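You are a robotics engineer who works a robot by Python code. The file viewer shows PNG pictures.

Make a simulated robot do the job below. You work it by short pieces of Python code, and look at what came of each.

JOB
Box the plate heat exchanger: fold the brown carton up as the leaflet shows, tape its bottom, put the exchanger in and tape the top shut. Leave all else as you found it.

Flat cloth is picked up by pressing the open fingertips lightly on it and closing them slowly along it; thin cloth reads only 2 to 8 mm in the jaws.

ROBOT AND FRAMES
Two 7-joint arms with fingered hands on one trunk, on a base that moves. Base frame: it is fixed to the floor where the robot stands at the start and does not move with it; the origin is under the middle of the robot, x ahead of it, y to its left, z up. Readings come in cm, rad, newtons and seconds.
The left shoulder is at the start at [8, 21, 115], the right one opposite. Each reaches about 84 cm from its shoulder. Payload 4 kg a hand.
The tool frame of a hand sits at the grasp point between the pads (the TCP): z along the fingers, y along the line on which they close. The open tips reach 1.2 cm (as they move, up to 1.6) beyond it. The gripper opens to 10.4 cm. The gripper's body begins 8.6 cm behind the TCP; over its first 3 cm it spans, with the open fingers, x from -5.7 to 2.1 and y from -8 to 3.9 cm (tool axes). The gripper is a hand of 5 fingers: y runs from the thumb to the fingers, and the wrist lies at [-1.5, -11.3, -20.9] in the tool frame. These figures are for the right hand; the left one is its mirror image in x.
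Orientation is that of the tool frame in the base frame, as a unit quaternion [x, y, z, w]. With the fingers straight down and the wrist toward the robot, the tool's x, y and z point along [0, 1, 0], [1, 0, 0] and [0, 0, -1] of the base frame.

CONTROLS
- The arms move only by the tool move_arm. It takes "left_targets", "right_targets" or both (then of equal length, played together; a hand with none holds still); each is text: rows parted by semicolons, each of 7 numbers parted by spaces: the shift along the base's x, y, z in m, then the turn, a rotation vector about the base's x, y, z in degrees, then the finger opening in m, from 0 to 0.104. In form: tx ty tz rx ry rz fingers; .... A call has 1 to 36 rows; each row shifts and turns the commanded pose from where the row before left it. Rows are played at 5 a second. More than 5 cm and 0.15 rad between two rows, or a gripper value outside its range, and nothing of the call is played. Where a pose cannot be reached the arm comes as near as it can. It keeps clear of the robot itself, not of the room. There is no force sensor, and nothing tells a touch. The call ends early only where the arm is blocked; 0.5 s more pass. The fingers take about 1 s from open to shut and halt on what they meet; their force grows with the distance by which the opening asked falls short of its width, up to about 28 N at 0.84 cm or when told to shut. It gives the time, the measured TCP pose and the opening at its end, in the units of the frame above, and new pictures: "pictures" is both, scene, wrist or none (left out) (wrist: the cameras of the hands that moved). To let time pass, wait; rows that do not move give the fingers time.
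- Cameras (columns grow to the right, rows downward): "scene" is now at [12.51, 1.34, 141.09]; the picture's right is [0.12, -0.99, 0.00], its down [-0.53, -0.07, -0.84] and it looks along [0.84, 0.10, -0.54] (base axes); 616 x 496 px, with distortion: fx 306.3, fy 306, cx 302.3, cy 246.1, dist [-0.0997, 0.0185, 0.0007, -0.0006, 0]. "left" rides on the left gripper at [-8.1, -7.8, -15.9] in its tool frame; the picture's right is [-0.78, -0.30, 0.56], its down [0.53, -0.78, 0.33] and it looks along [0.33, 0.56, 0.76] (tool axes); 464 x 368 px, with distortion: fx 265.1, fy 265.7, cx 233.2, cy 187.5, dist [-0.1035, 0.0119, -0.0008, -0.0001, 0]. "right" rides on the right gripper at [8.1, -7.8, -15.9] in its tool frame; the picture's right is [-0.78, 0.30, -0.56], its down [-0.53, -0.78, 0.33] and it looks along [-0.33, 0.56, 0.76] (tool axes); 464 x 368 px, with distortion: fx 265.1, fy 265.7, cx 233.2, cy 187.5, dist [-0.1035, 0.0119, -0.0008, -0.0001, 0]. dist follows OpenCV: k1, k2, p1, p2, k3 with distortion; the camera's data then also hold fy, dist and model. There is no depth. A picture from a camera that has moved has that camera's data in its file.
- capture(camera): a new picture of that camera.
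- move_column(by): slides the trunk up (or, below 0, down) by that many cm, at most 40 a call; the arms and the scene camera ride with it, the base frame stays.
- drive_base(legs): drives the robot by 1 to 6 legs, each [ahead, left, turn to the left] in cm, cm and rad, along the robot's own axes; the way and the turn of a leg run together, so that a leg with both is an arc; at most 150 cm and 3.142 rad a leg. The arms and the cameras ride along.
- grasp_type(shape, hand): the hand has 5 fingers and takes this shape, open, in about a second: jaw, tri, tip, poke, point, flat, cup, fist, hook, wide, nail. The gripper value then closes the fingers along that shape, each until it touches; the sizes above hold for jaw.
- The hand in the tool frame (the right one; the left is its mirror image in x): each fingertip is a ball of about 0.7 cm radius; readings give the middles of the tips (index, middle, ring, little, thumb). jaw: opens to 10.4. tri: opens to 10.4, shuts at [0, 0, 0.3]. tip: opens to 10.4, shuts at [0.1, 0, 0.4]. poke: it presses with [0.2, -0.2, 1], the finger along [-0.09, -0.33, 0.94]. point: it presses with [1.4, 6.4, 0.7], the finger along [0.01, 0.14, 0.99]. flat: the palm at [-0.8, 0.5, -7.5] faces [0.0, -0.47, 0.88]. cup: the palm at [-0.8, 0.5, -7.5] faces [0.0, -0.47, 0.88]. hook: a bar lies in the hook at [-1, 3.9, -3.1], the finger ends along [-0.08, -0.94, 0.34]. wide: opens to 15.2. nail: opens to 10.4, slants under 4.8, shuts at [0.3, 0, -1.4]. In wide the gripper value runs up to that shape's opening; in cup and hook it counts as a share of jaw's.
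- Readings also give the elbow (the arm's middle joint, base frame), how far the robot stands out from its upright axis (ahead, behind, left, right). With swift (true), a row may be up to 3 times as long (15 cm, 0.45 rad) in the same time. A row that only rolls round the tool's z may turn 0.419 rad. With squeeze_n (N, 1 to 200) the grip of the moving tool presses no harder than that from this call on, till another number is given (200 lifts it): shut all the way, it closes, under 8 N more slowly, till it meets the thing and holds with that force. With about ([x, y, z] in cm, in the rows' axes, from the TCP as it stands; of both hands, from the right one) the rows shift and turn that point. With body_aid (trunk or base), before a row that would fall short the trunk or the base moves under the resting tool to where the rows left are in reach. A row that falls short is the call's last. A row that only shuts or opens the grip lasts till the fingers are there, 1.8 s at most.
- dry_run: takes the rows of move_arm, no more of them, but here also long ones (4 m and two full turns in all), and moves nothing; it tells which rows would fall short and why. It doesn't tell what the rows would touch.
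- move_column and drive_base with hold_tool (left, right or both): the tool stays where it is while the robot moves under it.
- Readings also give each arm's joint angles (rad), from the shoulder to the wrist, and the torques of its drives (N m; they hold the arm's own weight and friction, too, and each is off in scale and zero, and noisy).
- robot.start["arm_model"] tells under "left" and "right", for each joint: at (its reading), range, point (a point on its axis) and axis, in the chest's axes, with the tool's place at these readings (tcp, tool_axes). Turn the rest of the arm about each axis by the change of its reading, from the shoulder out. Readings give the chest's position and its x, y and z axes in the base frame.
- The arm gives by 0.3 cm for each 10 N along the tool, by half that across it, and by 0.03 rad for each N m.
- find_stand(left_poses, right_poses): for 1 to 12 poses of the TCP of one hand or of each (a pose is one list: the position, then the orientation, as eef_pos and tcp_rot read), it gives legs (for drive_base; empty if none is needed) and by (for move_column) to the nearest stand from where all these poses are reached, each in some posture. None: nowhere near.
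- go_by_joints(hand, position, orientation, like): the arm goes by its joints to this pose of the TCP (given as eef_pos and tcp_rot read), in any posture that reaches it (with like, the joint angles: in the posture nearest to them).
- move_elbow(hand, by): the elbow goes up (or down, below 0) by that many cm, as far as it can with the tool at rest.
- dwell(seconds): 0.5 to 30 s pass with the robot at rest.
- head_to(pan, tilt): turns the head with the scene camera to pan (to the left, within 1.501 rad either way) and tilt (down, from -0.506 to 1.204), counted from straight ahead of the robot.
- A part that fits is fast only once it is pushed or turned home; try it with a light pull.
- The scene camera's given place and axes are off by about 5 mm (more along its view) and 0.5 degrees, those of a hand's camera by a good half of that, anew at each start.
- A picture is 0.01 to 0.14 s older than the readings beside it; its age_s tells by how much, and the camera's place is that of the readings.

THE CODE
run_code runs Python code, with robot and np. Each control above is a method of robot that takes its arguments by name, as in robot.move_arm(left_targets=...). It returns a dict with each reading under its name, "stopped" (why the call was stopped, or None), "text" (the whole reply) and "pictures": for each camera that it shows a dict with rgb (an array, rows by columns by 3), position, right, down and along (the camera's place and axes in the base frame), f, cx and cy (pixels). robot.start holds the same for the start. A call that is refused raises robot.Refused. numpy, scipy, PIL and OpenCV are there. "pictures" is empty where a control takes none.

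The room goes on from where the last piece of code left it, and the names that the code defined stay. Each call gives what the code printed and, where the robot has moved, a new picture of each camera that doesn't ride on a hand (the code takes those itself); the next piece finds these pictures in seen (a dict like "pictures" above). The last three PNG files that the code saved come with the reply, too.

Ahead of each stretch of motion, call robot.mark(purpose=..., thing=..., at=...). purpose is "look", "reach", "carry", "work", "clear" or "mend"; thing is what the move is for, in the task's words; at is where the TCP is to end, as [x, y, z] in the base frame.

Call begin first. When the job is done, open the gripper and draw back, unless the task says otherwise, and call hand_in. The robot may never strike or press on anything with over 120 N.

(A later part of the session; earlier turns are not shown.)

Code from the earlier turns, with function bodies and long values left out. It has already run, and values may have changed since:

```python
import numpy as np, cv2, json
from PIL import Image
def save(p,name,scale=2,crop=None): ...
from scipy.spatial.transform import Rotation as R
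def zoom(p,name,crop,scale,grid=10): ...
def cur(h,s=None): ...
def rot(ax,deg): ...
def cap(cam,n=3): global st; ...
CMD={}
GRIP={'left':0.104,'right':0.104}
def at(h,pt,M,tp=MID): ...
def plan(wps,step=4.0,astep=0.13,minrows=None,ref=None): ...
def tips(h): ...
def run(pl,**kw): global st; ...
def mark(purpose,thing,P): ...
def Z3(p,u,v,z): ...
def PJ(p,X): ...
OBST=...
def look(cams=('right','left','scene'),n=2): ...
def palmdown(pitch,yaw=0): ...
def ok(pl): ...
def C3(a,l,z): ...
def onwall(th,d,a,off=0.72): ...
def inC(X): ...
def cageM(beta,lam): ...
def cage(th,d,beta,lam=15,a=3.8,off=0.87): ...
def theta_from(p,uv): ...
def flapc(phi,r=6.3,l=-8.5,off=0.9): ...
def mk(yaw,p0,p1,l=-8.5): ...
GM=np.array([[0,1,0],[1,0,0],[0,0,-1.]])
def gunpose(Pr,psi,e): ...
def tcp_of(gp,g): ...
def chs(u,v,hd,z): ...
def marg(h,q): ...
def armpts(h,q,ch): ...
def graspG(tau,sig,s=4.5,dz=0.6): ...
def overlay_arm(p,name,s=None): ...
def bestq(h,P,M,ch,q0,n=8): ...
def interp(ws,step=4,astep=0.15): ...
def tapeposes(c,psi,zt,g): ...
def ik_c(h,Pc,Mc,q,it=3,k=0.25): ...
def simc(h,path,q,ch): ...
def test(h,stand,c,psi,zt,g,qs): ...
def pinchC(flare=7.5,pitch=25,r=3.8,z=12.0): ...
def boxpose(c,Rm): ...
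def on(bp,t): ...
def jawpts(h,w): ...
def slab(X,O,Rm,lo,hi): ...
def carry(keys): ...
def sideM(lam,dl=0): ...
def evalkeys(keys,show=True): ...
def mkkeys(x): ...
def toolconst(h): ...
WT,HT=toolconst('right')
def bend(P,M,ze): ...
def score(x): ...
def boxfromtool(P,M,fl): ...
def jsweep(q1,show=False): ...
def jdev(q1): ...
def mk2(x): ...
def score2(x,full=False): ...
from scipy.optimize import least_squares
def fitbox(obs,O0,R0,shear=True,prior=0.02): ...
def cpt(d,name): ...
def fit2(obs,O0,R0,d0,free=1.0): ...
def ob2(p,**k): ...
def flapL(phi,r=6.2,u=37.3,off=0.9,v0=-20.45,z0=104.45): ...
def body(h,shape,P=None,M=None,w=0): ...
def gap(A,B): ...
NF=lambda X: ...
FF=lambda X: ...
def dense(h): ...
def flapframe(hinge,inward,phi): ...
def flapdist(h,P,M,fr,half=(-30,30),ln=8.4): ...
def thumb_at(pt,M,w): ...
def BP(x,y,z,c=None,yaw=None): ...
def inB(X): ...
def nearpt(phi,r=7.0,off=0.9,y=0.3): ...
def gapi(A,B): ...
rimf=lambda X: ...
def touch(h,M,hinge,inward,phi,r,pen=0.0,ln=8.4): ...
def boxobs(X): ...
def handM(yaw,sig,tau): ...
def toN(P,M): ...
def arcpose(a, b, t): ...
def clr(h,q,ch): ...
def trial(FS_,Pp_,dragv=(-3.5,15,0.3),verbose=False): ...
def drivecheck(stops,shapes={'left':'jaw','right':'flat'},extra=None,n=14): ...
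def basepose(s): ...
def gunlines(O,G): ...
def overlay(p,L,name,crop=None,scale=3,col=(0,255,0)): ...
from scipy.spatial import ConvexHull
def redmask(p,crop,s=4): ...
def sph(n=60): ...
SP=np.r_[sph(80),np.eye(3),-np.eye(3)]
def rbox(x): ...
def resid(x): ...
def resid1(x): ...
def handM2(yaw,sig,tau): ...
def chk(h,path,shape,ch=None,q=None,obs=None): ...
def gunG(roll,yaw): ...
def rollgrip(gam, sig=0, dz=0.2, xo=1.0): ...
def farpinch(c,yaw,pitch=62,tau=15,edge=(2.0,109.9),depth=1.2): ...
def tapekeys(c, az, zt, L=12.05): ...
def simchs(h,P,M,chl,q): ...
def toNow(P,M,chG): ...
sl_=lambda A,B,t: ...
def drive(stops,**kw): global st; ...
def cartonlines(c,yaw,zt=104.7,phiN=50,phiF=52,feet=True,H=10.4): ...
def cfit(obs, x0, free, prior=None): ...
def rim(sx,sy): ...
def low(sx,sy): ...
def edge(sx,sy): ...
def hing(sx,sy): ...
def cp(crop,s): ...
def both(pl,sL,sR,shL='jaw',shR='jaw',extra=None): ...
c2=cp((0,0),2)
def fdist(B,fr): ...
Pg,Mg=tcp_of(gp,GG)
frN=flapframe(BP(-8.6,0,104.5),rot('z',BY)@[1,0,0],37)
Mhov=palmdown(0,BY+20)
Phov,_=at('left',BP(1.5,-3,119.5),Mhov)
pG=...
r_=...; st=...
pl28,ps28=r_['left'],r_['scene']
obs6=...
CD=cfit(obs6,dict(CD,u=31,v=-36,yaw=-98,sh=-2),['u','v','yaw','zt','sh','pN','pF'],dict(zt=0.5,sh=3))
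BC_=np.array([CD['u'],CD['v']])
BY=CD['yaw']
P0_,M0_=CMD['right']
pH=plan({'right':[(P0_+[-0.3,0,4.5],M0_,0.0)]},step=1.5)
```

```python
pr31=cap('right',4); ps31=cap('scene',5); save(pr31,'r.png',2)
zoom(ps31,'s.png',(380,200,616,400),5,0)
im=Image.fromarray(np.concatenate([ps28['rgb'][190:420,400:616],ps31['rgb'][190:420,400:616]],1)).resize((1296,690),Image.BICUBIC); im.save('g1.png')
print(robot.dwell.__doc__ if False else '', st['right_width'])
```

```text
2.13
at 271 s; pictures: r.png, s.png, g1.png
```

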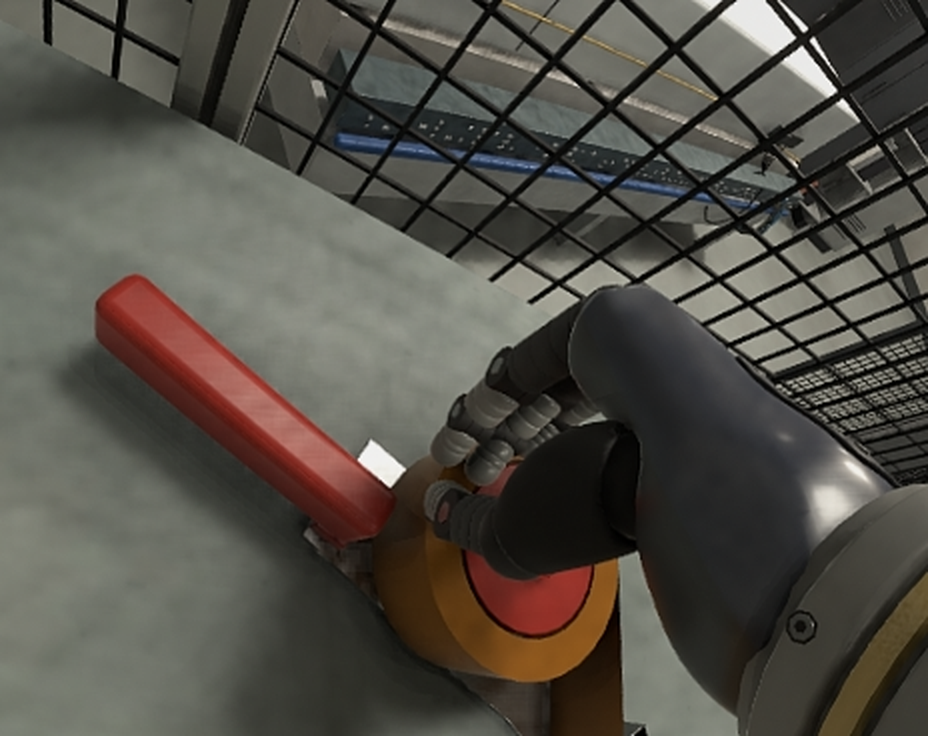

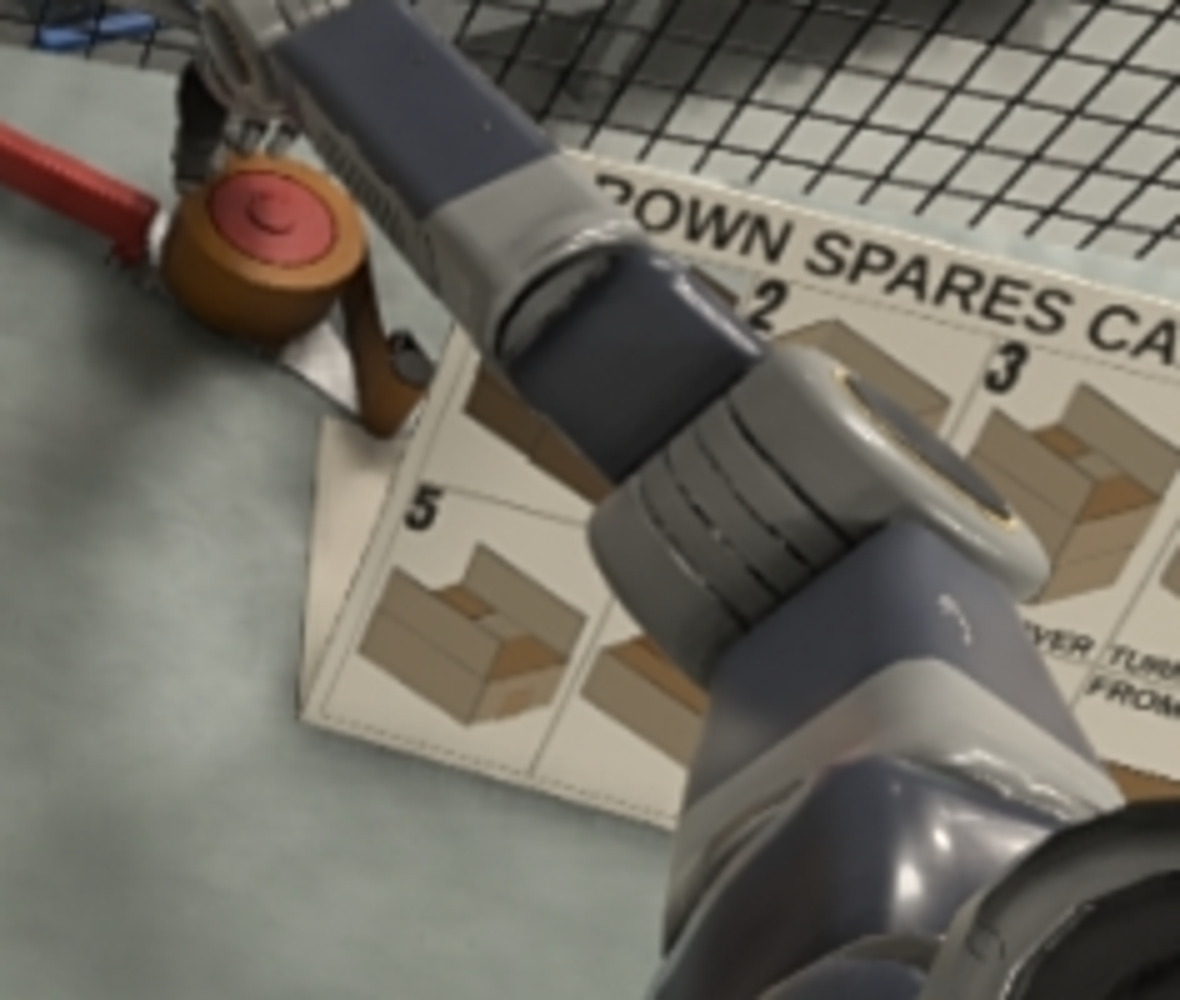

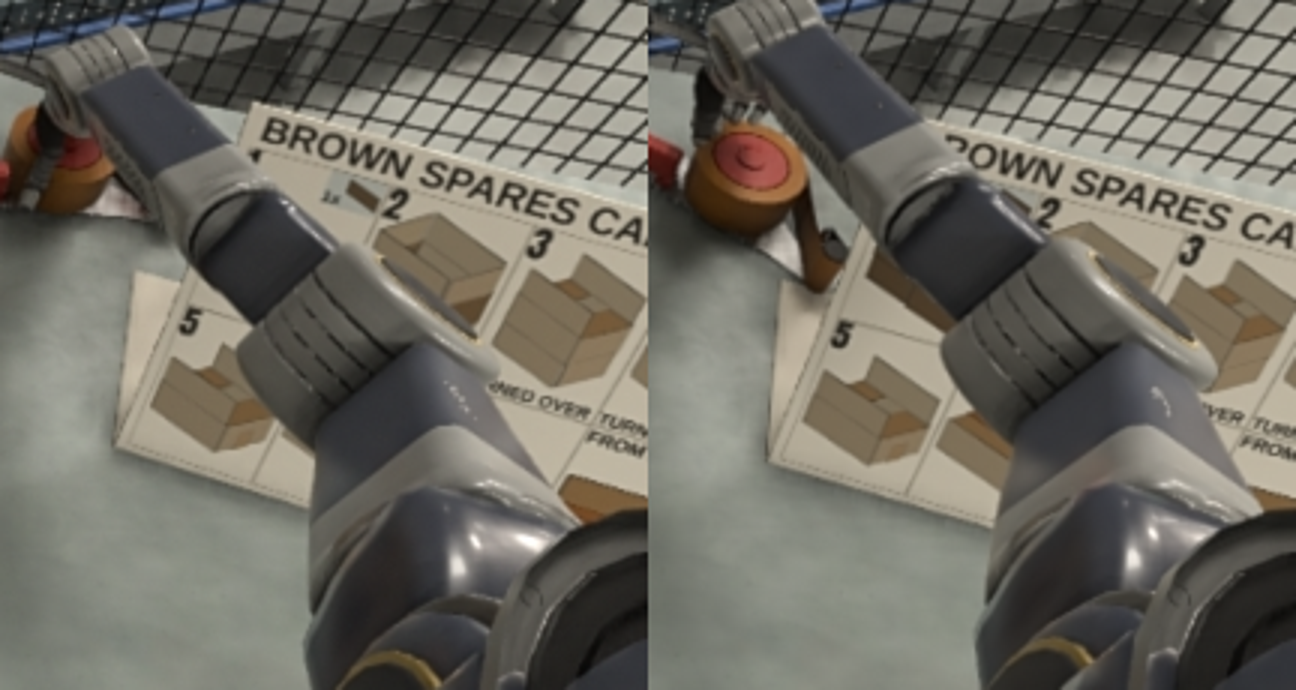

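```python
HG=np.array([22.8,0.4,0]); HGY=-7.65; RGc=np.array([11.0,4.7,0])
def handle_pts():
    rr=0.5; C=np.array([[a,b,c] for a in (-1,1) for b in (-1,1) for c in (-1,1)])*np.array([6.55-rr,1.02-rr,1.72-rr])
    return (C[:,None,:]+rr*SP[None]).reshape(-1,3)@rot('z',HGY).T+HG
HPT=handle_pts(); th_=np.linspace(0,2*np.pi,72,endpoint=False); CIR=np.c_[np.cos(th_),np.sin(th_),0*th_]
PARTS={'handle':HPT,'hub':RGc+CIR*3.62+[0,0,-2.5],'face':RGc+CIR*5.3+[0,0,-2.5],'roll':np.r_[RGc+CIR*5.3+[0,0,-2.5],RGc+CIR*5.3+[0,0,2.5]]}
def gunlines(O,G):
    L=[]
    for z in (-2.5,2.5):
        L.append(O+(RGc+np.r_[CIR,CIR[:1]]*5.3+[0,0,z])@G.T); L.append(O+(np.r_[CIR,CIR[:1]]*1.25+[0,0,z])@G.T)
    L.append(O+(RGc+np.r_[CIR,CIR[:1]]*3.62+[0,0,-2.5])@G.T)
    Rh=rot('z',HGY)
    for z in (-1.6,1.6): L.append([O+G@(HG+Rh@[a*6.45,b*0.9,z]) for a,b in ((-1,-1),(1,-1),(1,1),(-1,1),(-1,-1))])
    return L
def gfit(obs,O0,G0,pts=(),prior=None):
    # obs: (pic,part,array of px) on the part's outline; pts: (pic,px,py,xyz in G)
    def res(x):
        G=R.from_rotvec(x[3:]/20).as_matrix()@G0; O=O0+G0@HG*0.7+x[:3]-G@HG*0.7; r=[]
        for p,part,c_ in obs:
            H=ConvexHull(PJ(p,O+PARTS[part]@G.T)); r+=list((np.array(c_)@H.equations[:,:2].T+H.equations[:,2]).max(1))
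        for p,px,py,X in pts: r+=list(PJ(p,O+G@np.array(X,float))[0]-[px,py])
        if prior is not None: r+=list(x*prior)
        return np.array(r),O,G
    s=least_squares(lambda x:res(x)[0],np.zeros(6),loss='soft_l1',x_scale=1.0,diff_step=None); r,O,G=res(s.x)
    print('O',O.round(2),'X',G[:,0].round(3),'Y',G[:,1].round(3),'rms',np.sqrt(np.mean(r**2)).round(2),'max',np.abs(r).max().round(1)); return O,G
zoom(pr31,'r.png',(30,120,340,368),3.8,20); zoom(ps31,'s.png',(360,210,480,300),10,10)
```

```text
at 271 s; pictures: r.png, s.png
```

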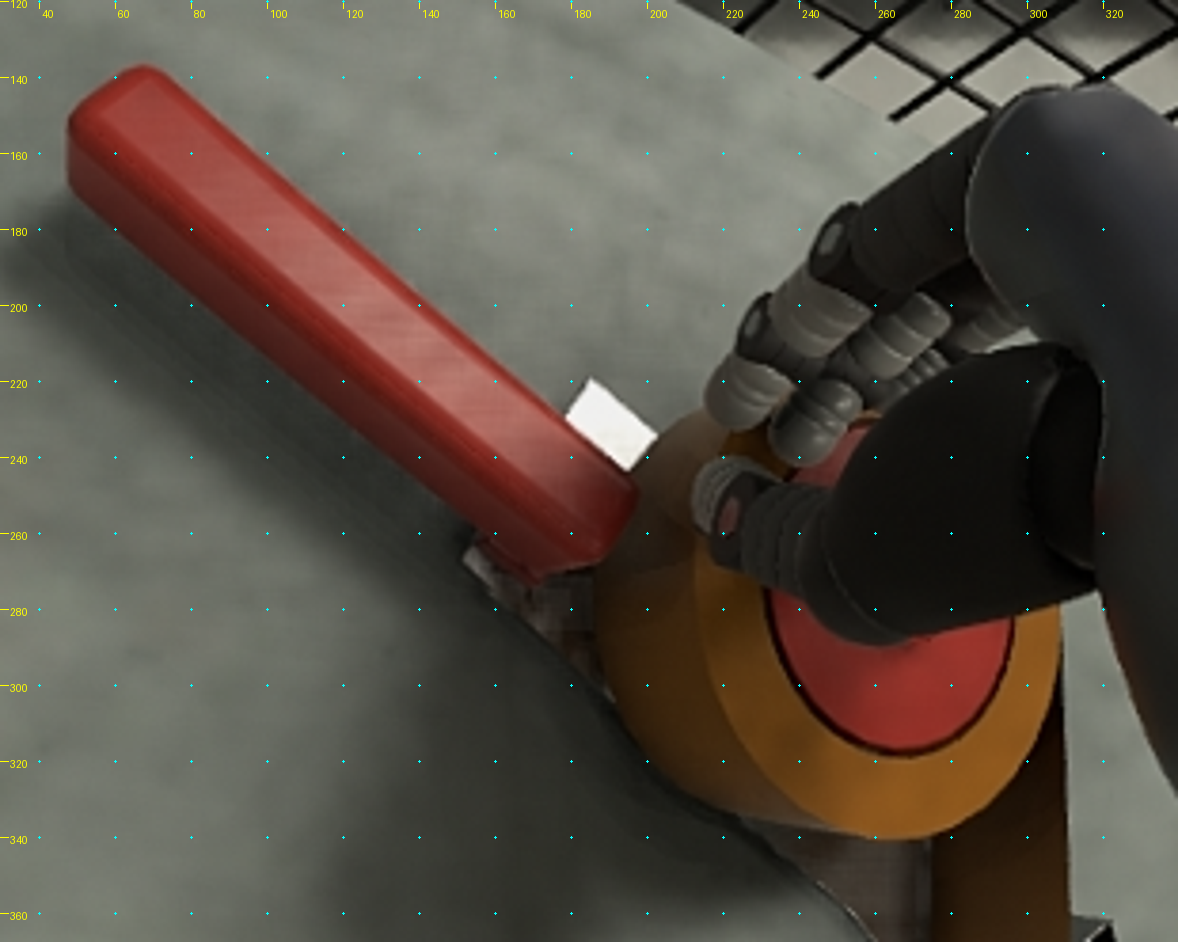

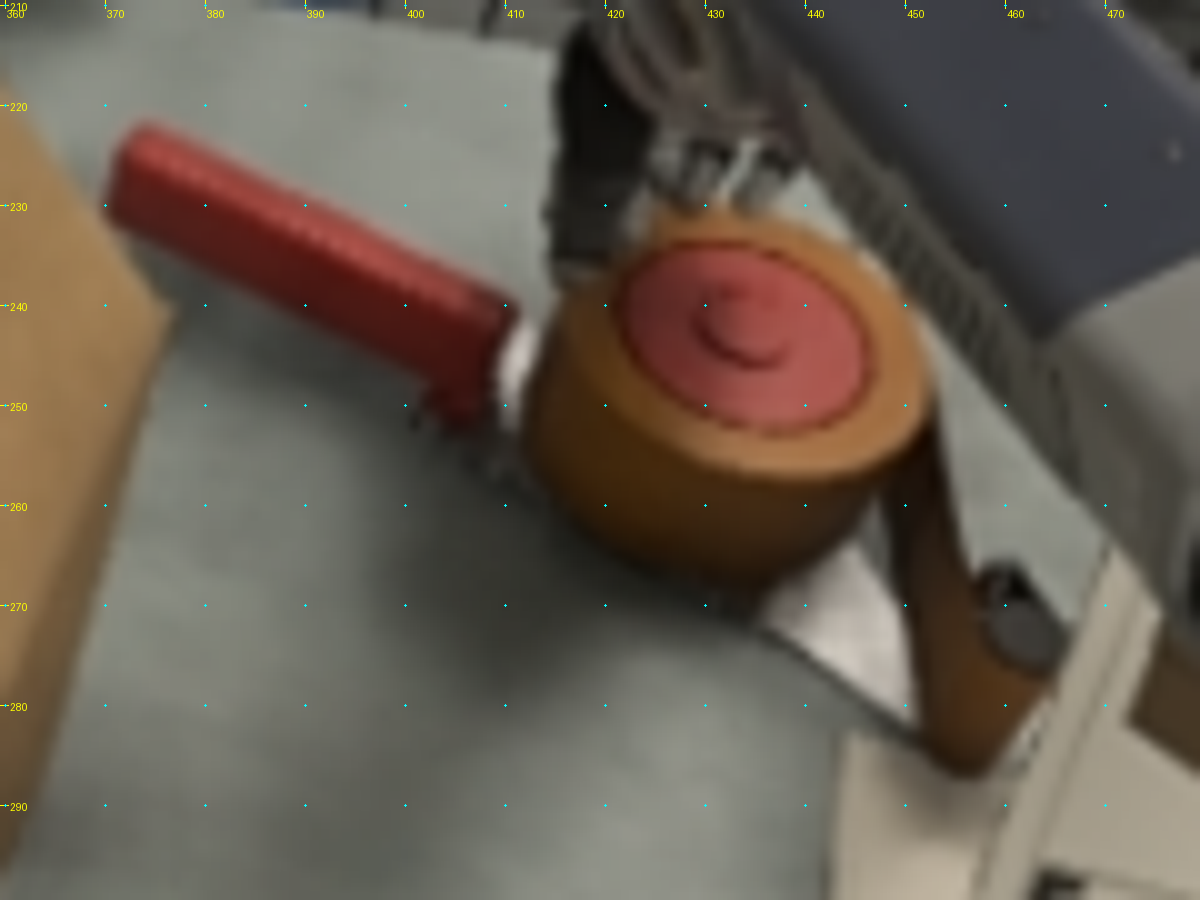

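```python
a=cp((30,120),3.8); b=cp((360,210),10)
og=[(pr31,'handle',[a(*x) for x in ((68,150),(105,85),(148,65),(300,190),(500,362),(638,492),(200,300),(400,470),(80,200))]),
    (pr31,'hub',[a(*x) for x in ((772,610),(810,705),(900,750),(985,700),(1008,630))]),
    (pr31,'roll',[a(*x) for x in ((595,620),(640,750),(700,805),(900,838),(1020,770),(1060,620),(660,440))]),
    (ps31,'handle',[b(*x) for x in ((150,122),(330,212),(515,305),(108,205),(280,305))]),
    (ps31,'hub',[b(*x) for x in ((622,305),(710,245),(870,360),(780,432),(680,400),(820,285))]),
    (ps31,'roll',[b(*x) for x in ((520,430),(610,548),(740,592),(935,390))])]
O1,G1=gfit(og,*gunG((54,-63),-28),pts=[(ps31,*b(1025,635),(0,0,-2.5))])
overlay(pr31,gunlines(O1,G1),'r.png',(30,120,340,368),3.8); overlay(ps31,gunlines(O1,G1),'s.png',(360,210,480,300),10)
print('roll',O1+G1@RGc,'handle',O1+G1@HG)
print('leaflet corner',Z3(ps31,*b(840,730),86.3),Z3(ps28,444.5,281,86.3), Z3(ps31,440,344,86),Z3(ps28,438,339,86))
```

```text
O [ 47.02 -72.14  88.7 ] X [0.51 0.86 0.01] Y [ 0.86 -0.51 -0.02] rms 0.68 max 1.4
roll [ 56.67 -65.07  88.68] handle [ 58.97 -52.72  88.82]
leaflet corner [ 46.59 -69.14  86.3 ] [ 47.28 -69.49  86.3 ] [ 27.68 -67.71  86.  ] [ 28.98 -67.28  86.  ]
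at 271 s; pictures: r.png, s.png
```

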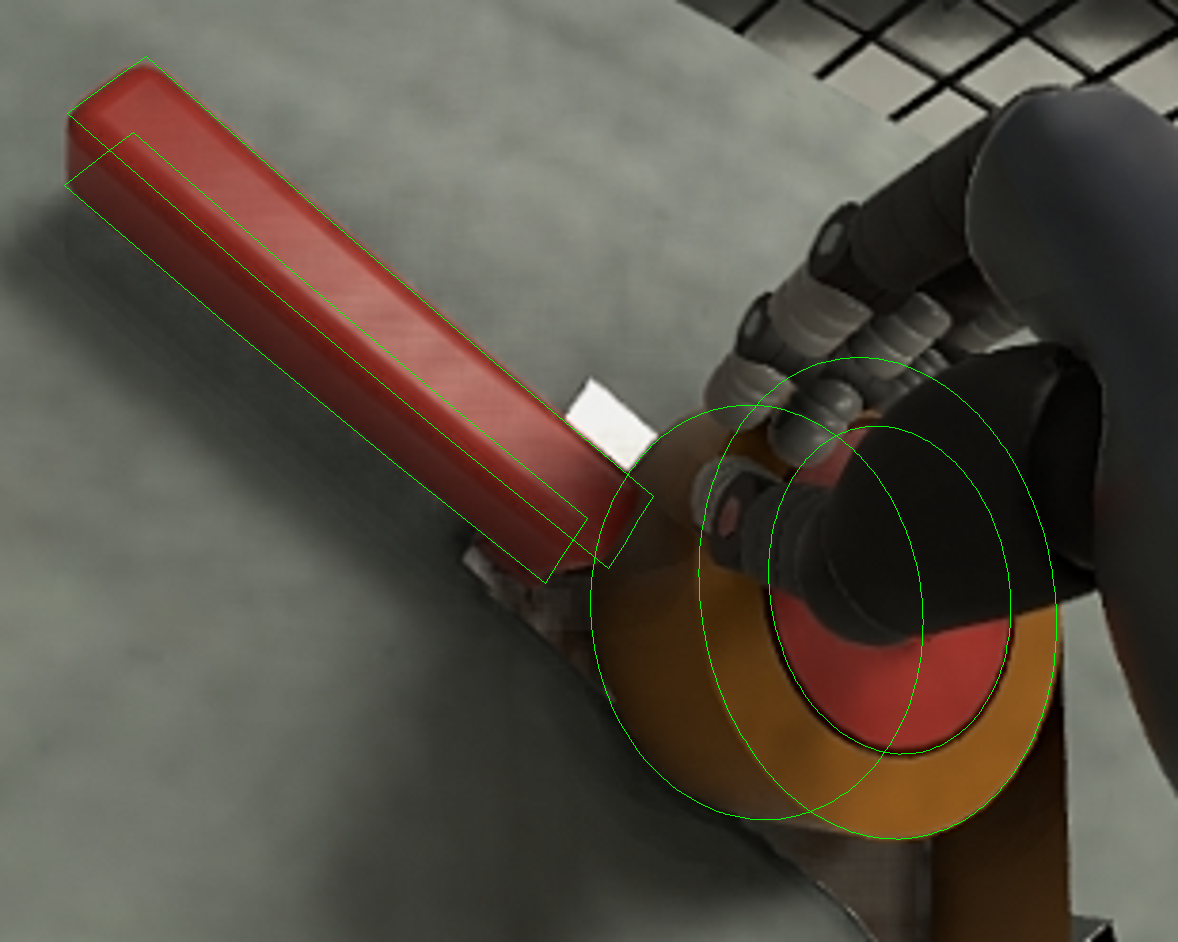

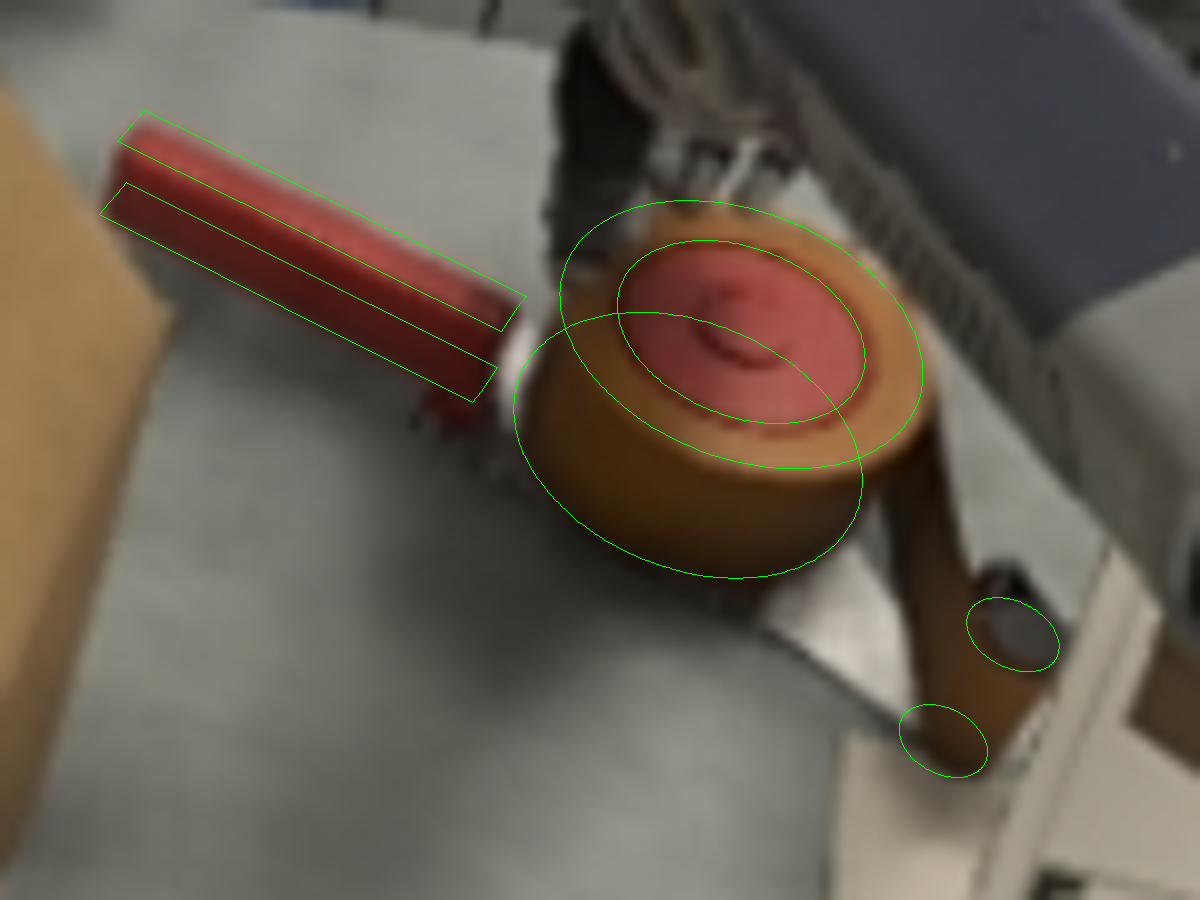

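```python
def hgrip(X=22.3,tau=-18,sig=0,dz=0.0):
    Rh=rot('z',HGY); return HG+Rh@[X-HG[0],0,dz],Rh@rot('v',-tau)@rot('u',sig)
G1f=rot('z',-30.7)@GM; O1f=np.array([47.0,-72.1,88.8])
GG=hgrip(22.4,-18,0,-0.1); Pg,Mg=tcp_of((O1f,G1f),GG); print(Pg,'wrist',Pg+Mg@WT)
def gunobs(O,G):
    def f(X):
        Y=(X-O)@G; r=np.hypot(Y[:,0]-RGc[0],Y[:,1]-RGc[1])-5.3; z=np.abs(Y[:,2])-2.6
        return np.where((r<0)&(z<0),np.maximum(r,z),np.hypot(np.maximum(r,0),np.maximum(z,0)))
    return f
def boxobs(X): return np.minimum(slab(X,BP(0,0,0),rot('z',BY),[-8.7,-12.1,86],[8.7,12.1,105]),slab(X,BP(0,0,0),rot('z',BY),[-5,-12.1,86],[5,12.1,111]))
for w in (0.055,0.02):
    B=body('right','jaw',Pg,Mg,w); print(w,(gunobs(O1f,G1f)(B[:,:3])-B[:,3]).round(1)[:21],(B[:,2]-B[:,3]).min())
mark('mend','tape gun',Pg)
st=robot.grasp_type(shape='jaw',hand='right'); GRIP['right']=0.104
pI=plan({'right':[(Pg+[0.2,-0.3,5.6],Mg,0.06),(Pg,Mg,0.052)]},step=[2.5,2])
sR=chk('right',pI['right'],'jaw',obs={'box':boxobs,'leaf':OBST['leaflet'],'roll':gunobs(O1f,G1f)})
ok(pI)
```

```text
[ 58.83 -53.07  88.9 ] wrist [ 45.3  -55.89 108.34]
0.055 [6.5 5.9 5.3 5.1 4.9 4.3 3.6 3.5 3.2 2.6 2.  2.  1.3 0.9 0.6 0.7 7.3 6.7 6.3 6.5 7.4] 87.28475241575013
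0.02 [6.5 5.8 5.3 5.1 4.9 4.2 3.6 3.5 3.2 2.5 2.  2.  1.3 0.8 0.6 0.7 6.6 6.1 5.9 6.3 7.4] 87.28475241575013
right {'armbox': 5.5, 'handbox': 5.0, 'armleaf': 6.2, 'handleaf': 7.4, 'armroll': 14.8, 'handroll': 0.6, 'lowz': 87.28, 'e': np.float64(0.01), 'marg': 0.54} qend [ 0.54  1.   -1.2   0.57  0.53 -0.66  1.16] elb [ 19. -68. 116.]
dry [6] every row is in reach
right fingertips at the last pose, as now bent (base frame): [[129.2, 8.2, 88.7], [129.6, 6.6, 88.2], [129.6, 4.8, 88.0], [129.2, 2.8, 89.4], [117.7, 8.0, 88.8]]
at 272 s; pictures: scene
```

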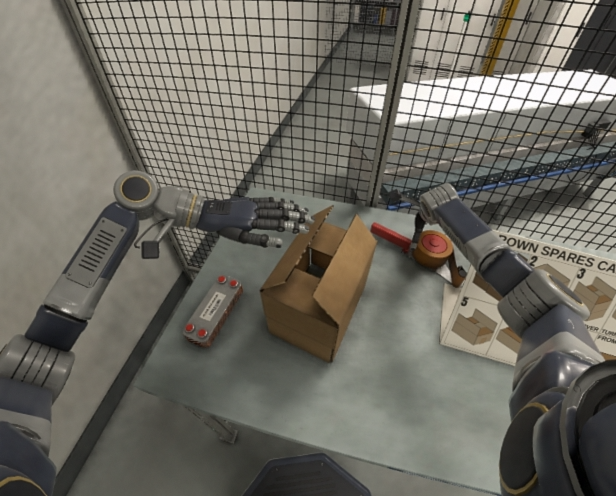

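```python
run(pI); print(tips('right').round(2)); pr32=cap('right',3); overlay(pr32,gunlines(O1f,G1f),'r.png',None,2)
print('tips in gun frame',((tips('right')-O1f)@G1f).round(2))
```

```text
right tcp [ 58.82 -53.06  88.83] err [-0.01  0.   -0.07] rot [ 0.23  0.17 -0.04] w 4.89 elbow [ 18.51 -68.51 115.66] q [0.552, 0.993, -1.189, 0.595, 0.517, -0.667, 1.157]
[[ 62.03 -53.69  88.62]
 [ 61.42 -55.15  88.1 ]
 [ 60.88 -56.79  87.92]
 [ 60.48 -58.47  88.58]
 [ 56.08 -51.7   88.51]]
tips in gun frame [[23.51  3.53  0.18]
 [21.93  3.74  0.7 ]
 [20.25  4.12  0.88]
 [18.6   4.63  0.22]
 [22.18 -2.6   0.29]]
at 276 s; pictures: scene, r.png
```

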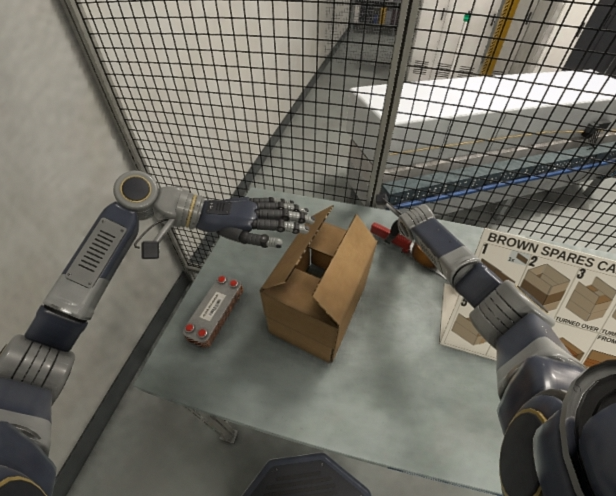

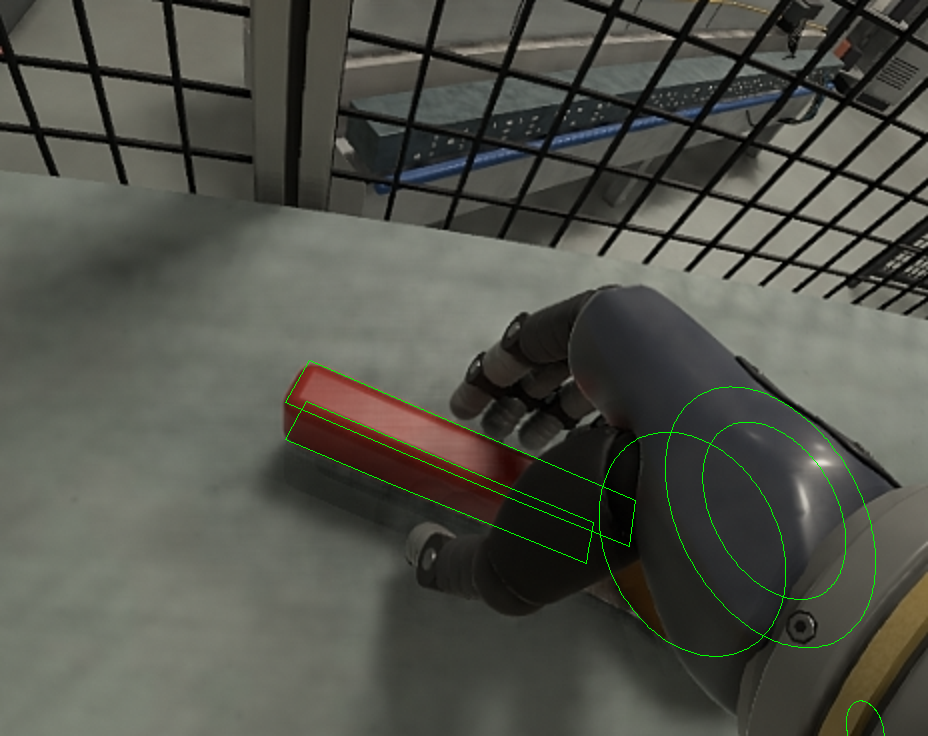

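```python
mark('reach','tape gun',Pg)
run({'right':[(Pg,Mg,0.0)]},squeeze_n=200); print(np.round(st['right_fingertips'],2),st['right_joint torques']); pr33=cap('right',2); S33=cur('right')
pH=plan({'right':[(Pg+[0,0.3,4.0],Mg,0.0)]},step=1.0)
mark('carry','tape gun',pH['right'][-1][0]); run(pH); print(np.round(st['right_fingertips'],2),st['right_joint torques'])
pr34=cap('right',3); ps34=cap('scene',3); pl34=cap('left',3); S34=cur('right')
def held(GG,S=None):
    P,M=S or cur('right'); G=M@GG[1].T; return P-G@GG[0],G
overlay(pr33,gunlines(*held(GG,S33)),'g1.png',(100,130,340,330),4); overlay(pr34,gunlines(*held(GG)),'r.png',(100,130,340,330),4); overlay(ps34,gunlines(*held(GG)),'s.png',(360,190,480,300),8)
```

```text
right tcp [ 58.86 -53.06  88.83] err [ 0.04  0.01 -0.07] rot [-0.01  0.03  0.33] w 1.42 elbow [ 18.51 -68.51 115.66] q [0.553, 0.993, -1.189, 0.595, 0.518, -0.663, 1.15]
[[ 0.58  1.42  0.39]
 [-1.08  1.44  0.3 ]
 [-2.7   1.53 -0.04]
 [-4.26  1.43 -1.25]
 [-0.06 -1.71  0.31]] [0.04, 14.99, 3.16, 4.14, -0.2, 0.64, 0.18]
right tcp [ 58.7  -52.58  92.79] err [-0.13  0.19 -0.11] rot [ 0.31 -0.06  0.09] w 1.41 elbow [ 18.58 -70.07 116.71] q [0.606, 1.026, -1.196, 0.731, 0.518, -0.782, 1.171]
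[[ 0.23  1.43  0.41]
 [-1.04  1.53  0.35]
 [-2.79  1.4   0.  ]
 [-4.32  1.43 -1.18]
 [ 0.01 -1.63  0.22]] [-0.94, 17.48, 4.4, 4.53, -0.54, 0.96, 0.04]
at 280 s; pictures: scene, g1.png, r.png, s.png
```

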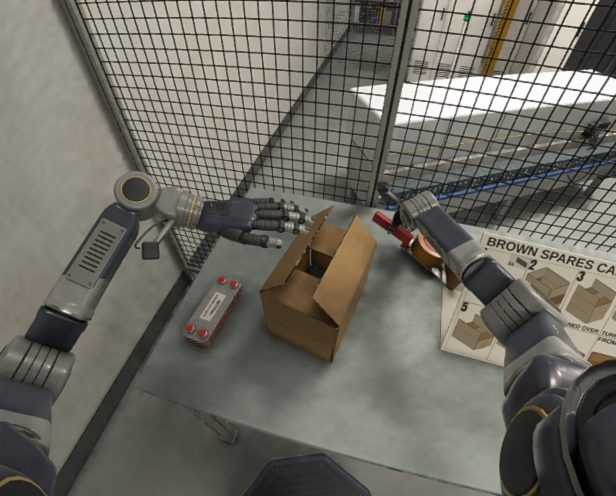

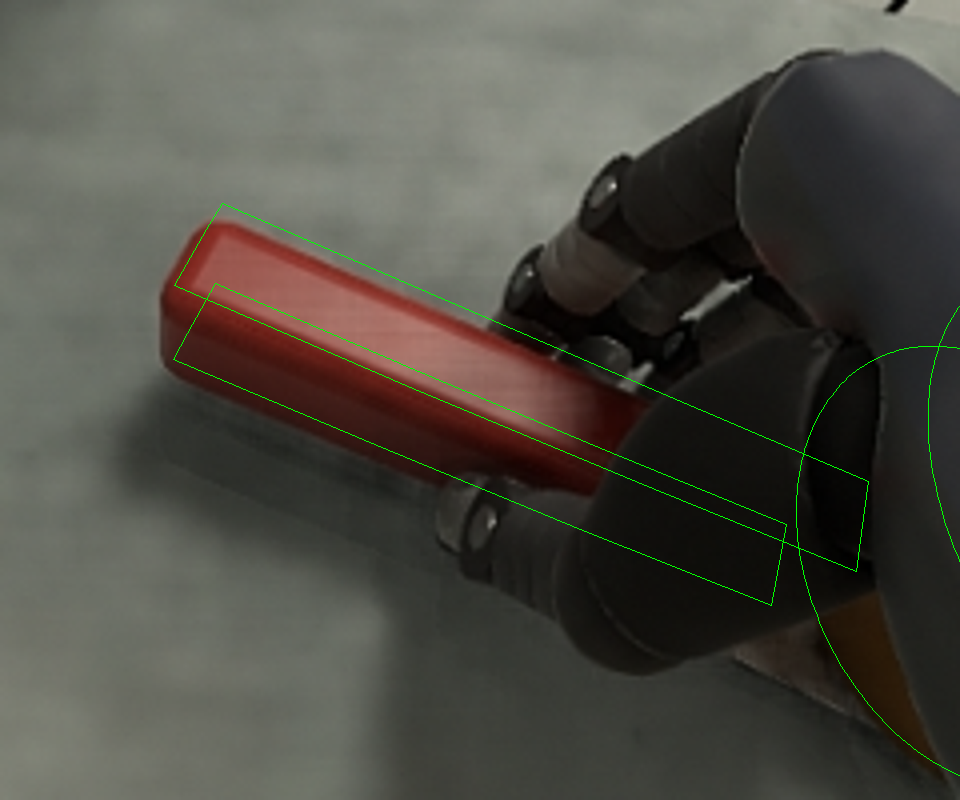

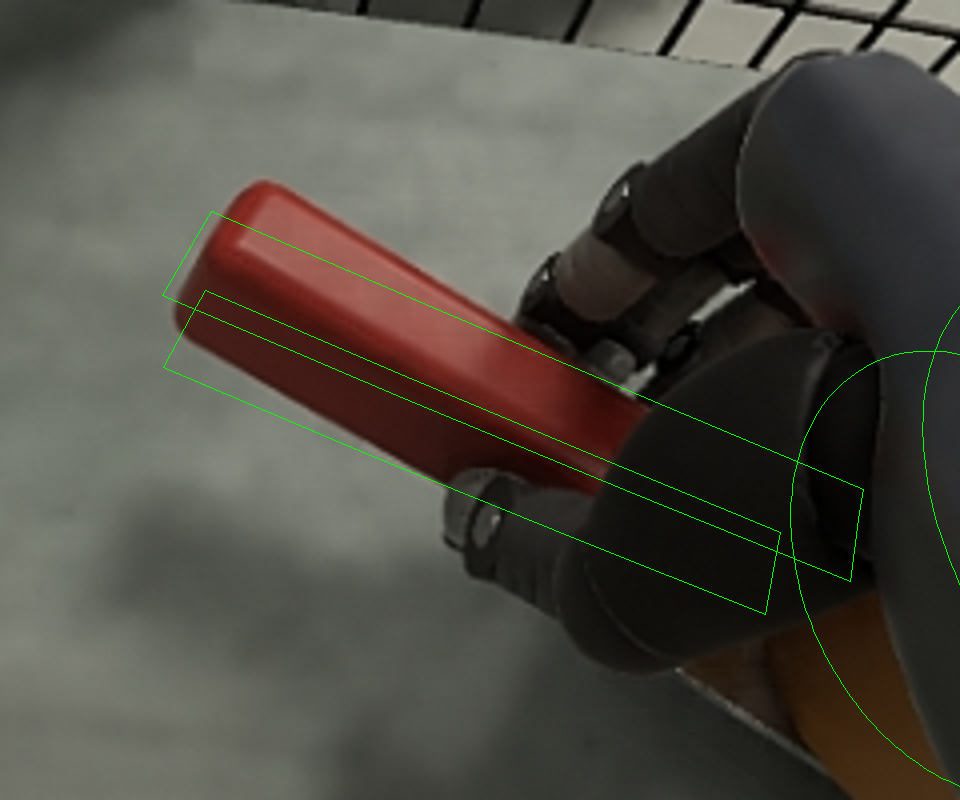

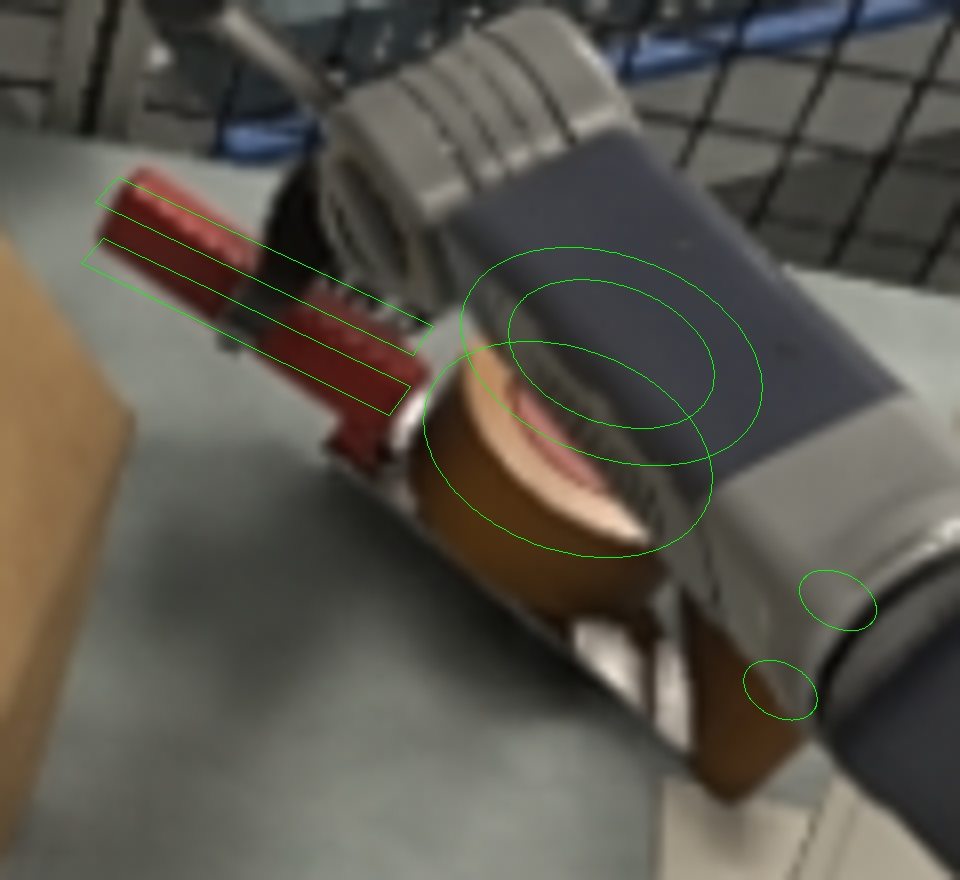

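```python
zoom(ps34,'s.png',(420,210,560,380),6,10)
a=cp((100,130),4); b=cp((360,190),8)
og=[(pr34,'handle',[a(*x) for x in ((265,180),(400,255),(520,323),(640,400),(215,228),(175,310),(300,400),(430,472))]),
    (ps34,'handle',[b(*x) for x in ((143,168),(250,238),(115,195),(97,242),(200,308),(320,398),(428,372))]),
    (ps34,'roll',[b(*x) for x in ((407,475),(440,545),(510,598),(590,622),(440,385))])]
O2,G2=gfit(og,*held(GG),pts=[],prior=np.array([1,1,1,.1,.1,.1])*0.5)
overlay(ps34,gunlines(O2,G2),'g1.png',(360,190,480,300),8)
P_,M_=cur('right'); print('grip now',G2.T@(P_-O2),R.from_matrix((G2.T@M_)@GG[1].T).as_rotvec()*57.3)
```

```text
O [ 45.82 -70.8   89.36] X [0.56 0.82 0.14] Y [ 0.82 -0.54 -0.18] rms 0.45 max 0.9
grip now [22.57  0.24 -0.29] [-9.83 -8.17 -3.18]
at 280 s; pictures: s.png, g1.png
```

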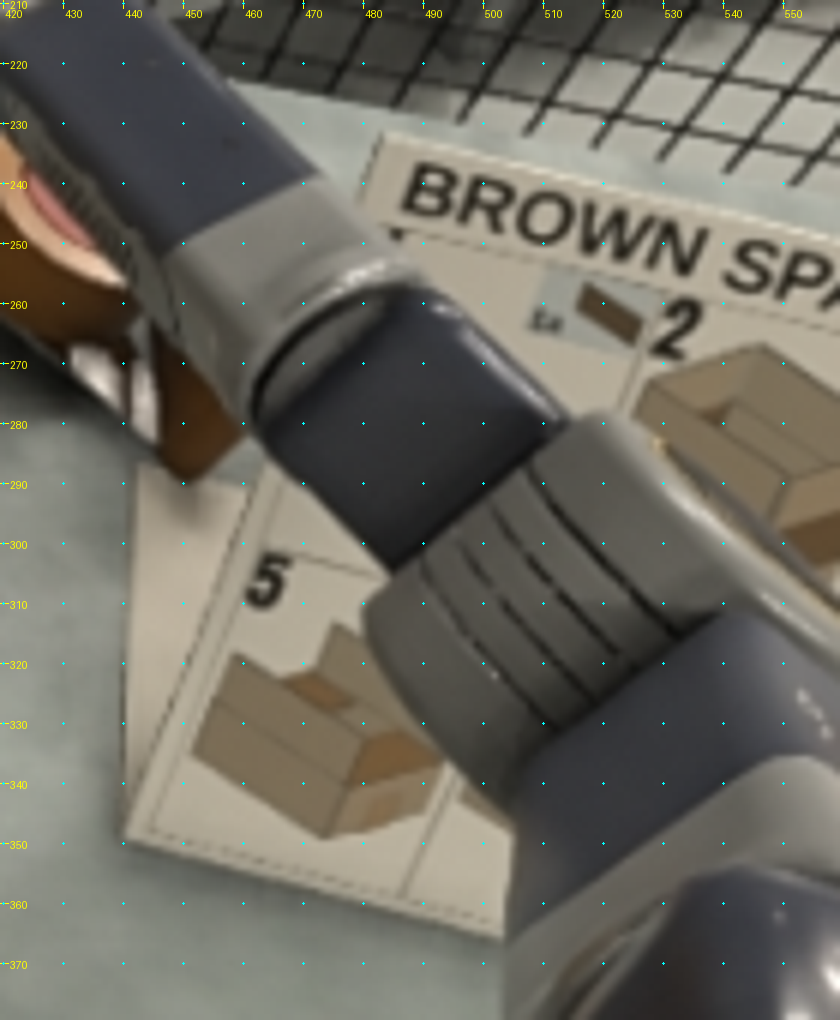

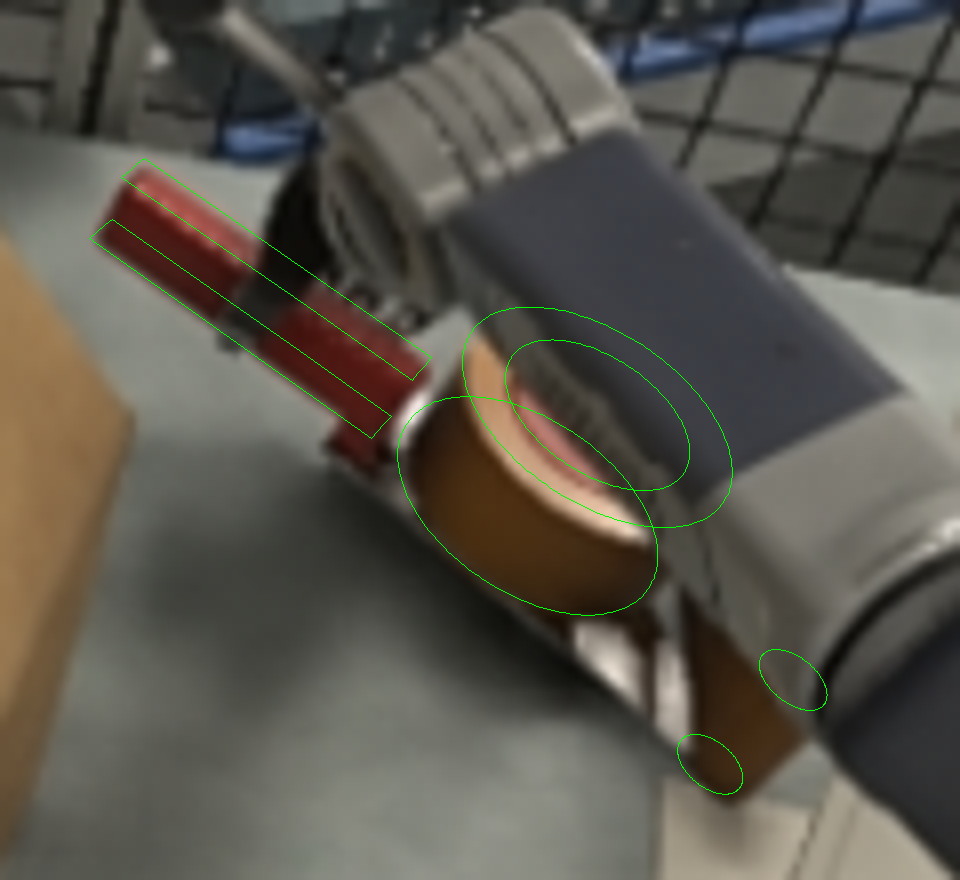

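```python
print('leaflet corner now',Z3(ps34,440,349.3,86),'top',Z3(ps34,483.3,231.5,112.2),'was',Z3(ps28,483.5,224.5,112.2))
LEAF0=OBST['leaflet']; OBST['leaflet']=lambda X: np.minimum(LEAF0(X),LEAF0(X+np.array([2.4,0.3,0])))
def tilted(psi,beta,e=0):
    # lying gun with X at azimuth psi, raised by beta about its Y, then turned by e about its Z
    G=rot('z',psi-90)@GM; return G@rot('v',beta)@rot('z',e)
print(tilted(79,90).round(2))
def gunbody():
    S=[[*(RGc+3.0*c_),2.8] for c_ in CIR[::9]]+[[x,0.5,z,1.5] for x in (0,2.5,5) for z in (-1.4,1.4)]+[[*(HG+rot('z',HGY)@[x,0,0]),1.8] for x in (-5,-2.5,0,2.5,5)]
    return np.array(S)
GB=gunbody()
def gunsph(O,G): return np.c_[O+GB[:,:3]@G.T,GB[:,3]]
ks=[((47.8,-67.5,89.0),58,22,0),((50,-61.5,88.8),66,45,2),((51,-53,89.5),74,70,6),((49.5,-43,98),79,90,10)]
ws=[(*tcp_of((np.array(N_),tilted(ps_,be,e_)),GG),0.0) for N_,ps_,be,e_ in ks]
pJ=plan({'right':ws},step=2.5,astep=0.1)
sR=chk('right',pJ['right'],'jaw'); print([w[0].round(1) for w in ws])
Bs=[gunsph(*held(GG,p[:2])) for p in pJ['right']]; print('gun-box',[round((boxobs(B[:,:3])-B[:,3]).min(),1) for B in Bs])
both({'left':[(*CMD['left'],0.1)]*len(sR),'right':pJ['right']},[(np.array(st['left_joint angles']),)]*len(sR),sR,'flat')
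for x in sR[::4]: print(x[0].round(2),x[2].round(0),x[3].round(0))
print(ok(pJ))
```

```text
leaflet corner now [ 26.37 -67.72  86.  ] top [ 41.41 -68.58 112.2 ] was [ 43.61 -68.93 112.2 ]
[[ 0.    0.98  0.19]
 [ 0.   -0.19  0.98]
 [ 1.    0.   -0.  ]]
right {'armbox': 7.6, 'handbox': 6.9, 'armleaf': 1.2, 'handleaf': 0.8, 'lowz': 92.09, 'e': np.float64(0.02), 'marg': 0.58} qend [ 0.72  0.65 -0.69  1.15  2.29 -0.44 -0.03] elb [ 10. -70. 108.]
[array([ 59.2, -50.2,  97.5]), array([ 57.5, -47.6, 104.7]), array([ 55.8, -46.6, 110.4]), array([ 53.7, -43.9, 120. ])]
gun-box [np.float64(16.6), np.float64(16.4), np.float64(16.0), np.float64(15.5), np.float64(15.2), np.float64(14.7), np.float64(14.1), np.float64(13.6), np.float64(13.2), np.float64(12.8), np.float64(12.3), np.float64(11.7), np.float64(10.9), np.float64(10.2), np.float64(9.4), np.float64(8.7), np.float64(7.9), np.float64(7.2), np.float64(6.4)]
between [22.5, 22.6, 22.7, 22.8, 23.2, 23.2, 23.1, 23.2, 23.4, 24.0, 24.7, 25.3, 25.9, 26.4, 26.1, 25.4, 24.5, 23.5, 22.4]
[ 0.64  1.   -1.18  0.78  0.51 -0.73  1.21] [ 18. -71. 116.] [ 45. -56. 112.]
[ 0.77  0.89 -1.13  0.97  0.54 -0.5   1.26] [ 15. -73. 113.] [ 42. -59. 112.]
[ 0.92  0.89 -1.25  1.08  1.01 -0.25  1.03] [ 13. -76. 113.] [ 40. -62. 112.]
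[ 0.86  0.71 -0.92  1.05  1.99 -0.36  0.  ] [ 11. -73. 109.] [ 39. -64. 110.]
[ 0.77  0.65 -0.73  1.09  2.21 -0.46 -0.07] [ 10. -70. 108.] [ 39. -62. 111.]
dry [19] every row is in reach
right fingertips at the last pose, as now bent (base frame): [[117.1, 15.0, 120.2], [117.0, 15.4, 119.0], [116.8, 15.5, 117.3], [116.8, 14.8, 115.5], [114.1, 14.3, 120.1]]
True
at 280 s; pictures: scene
```

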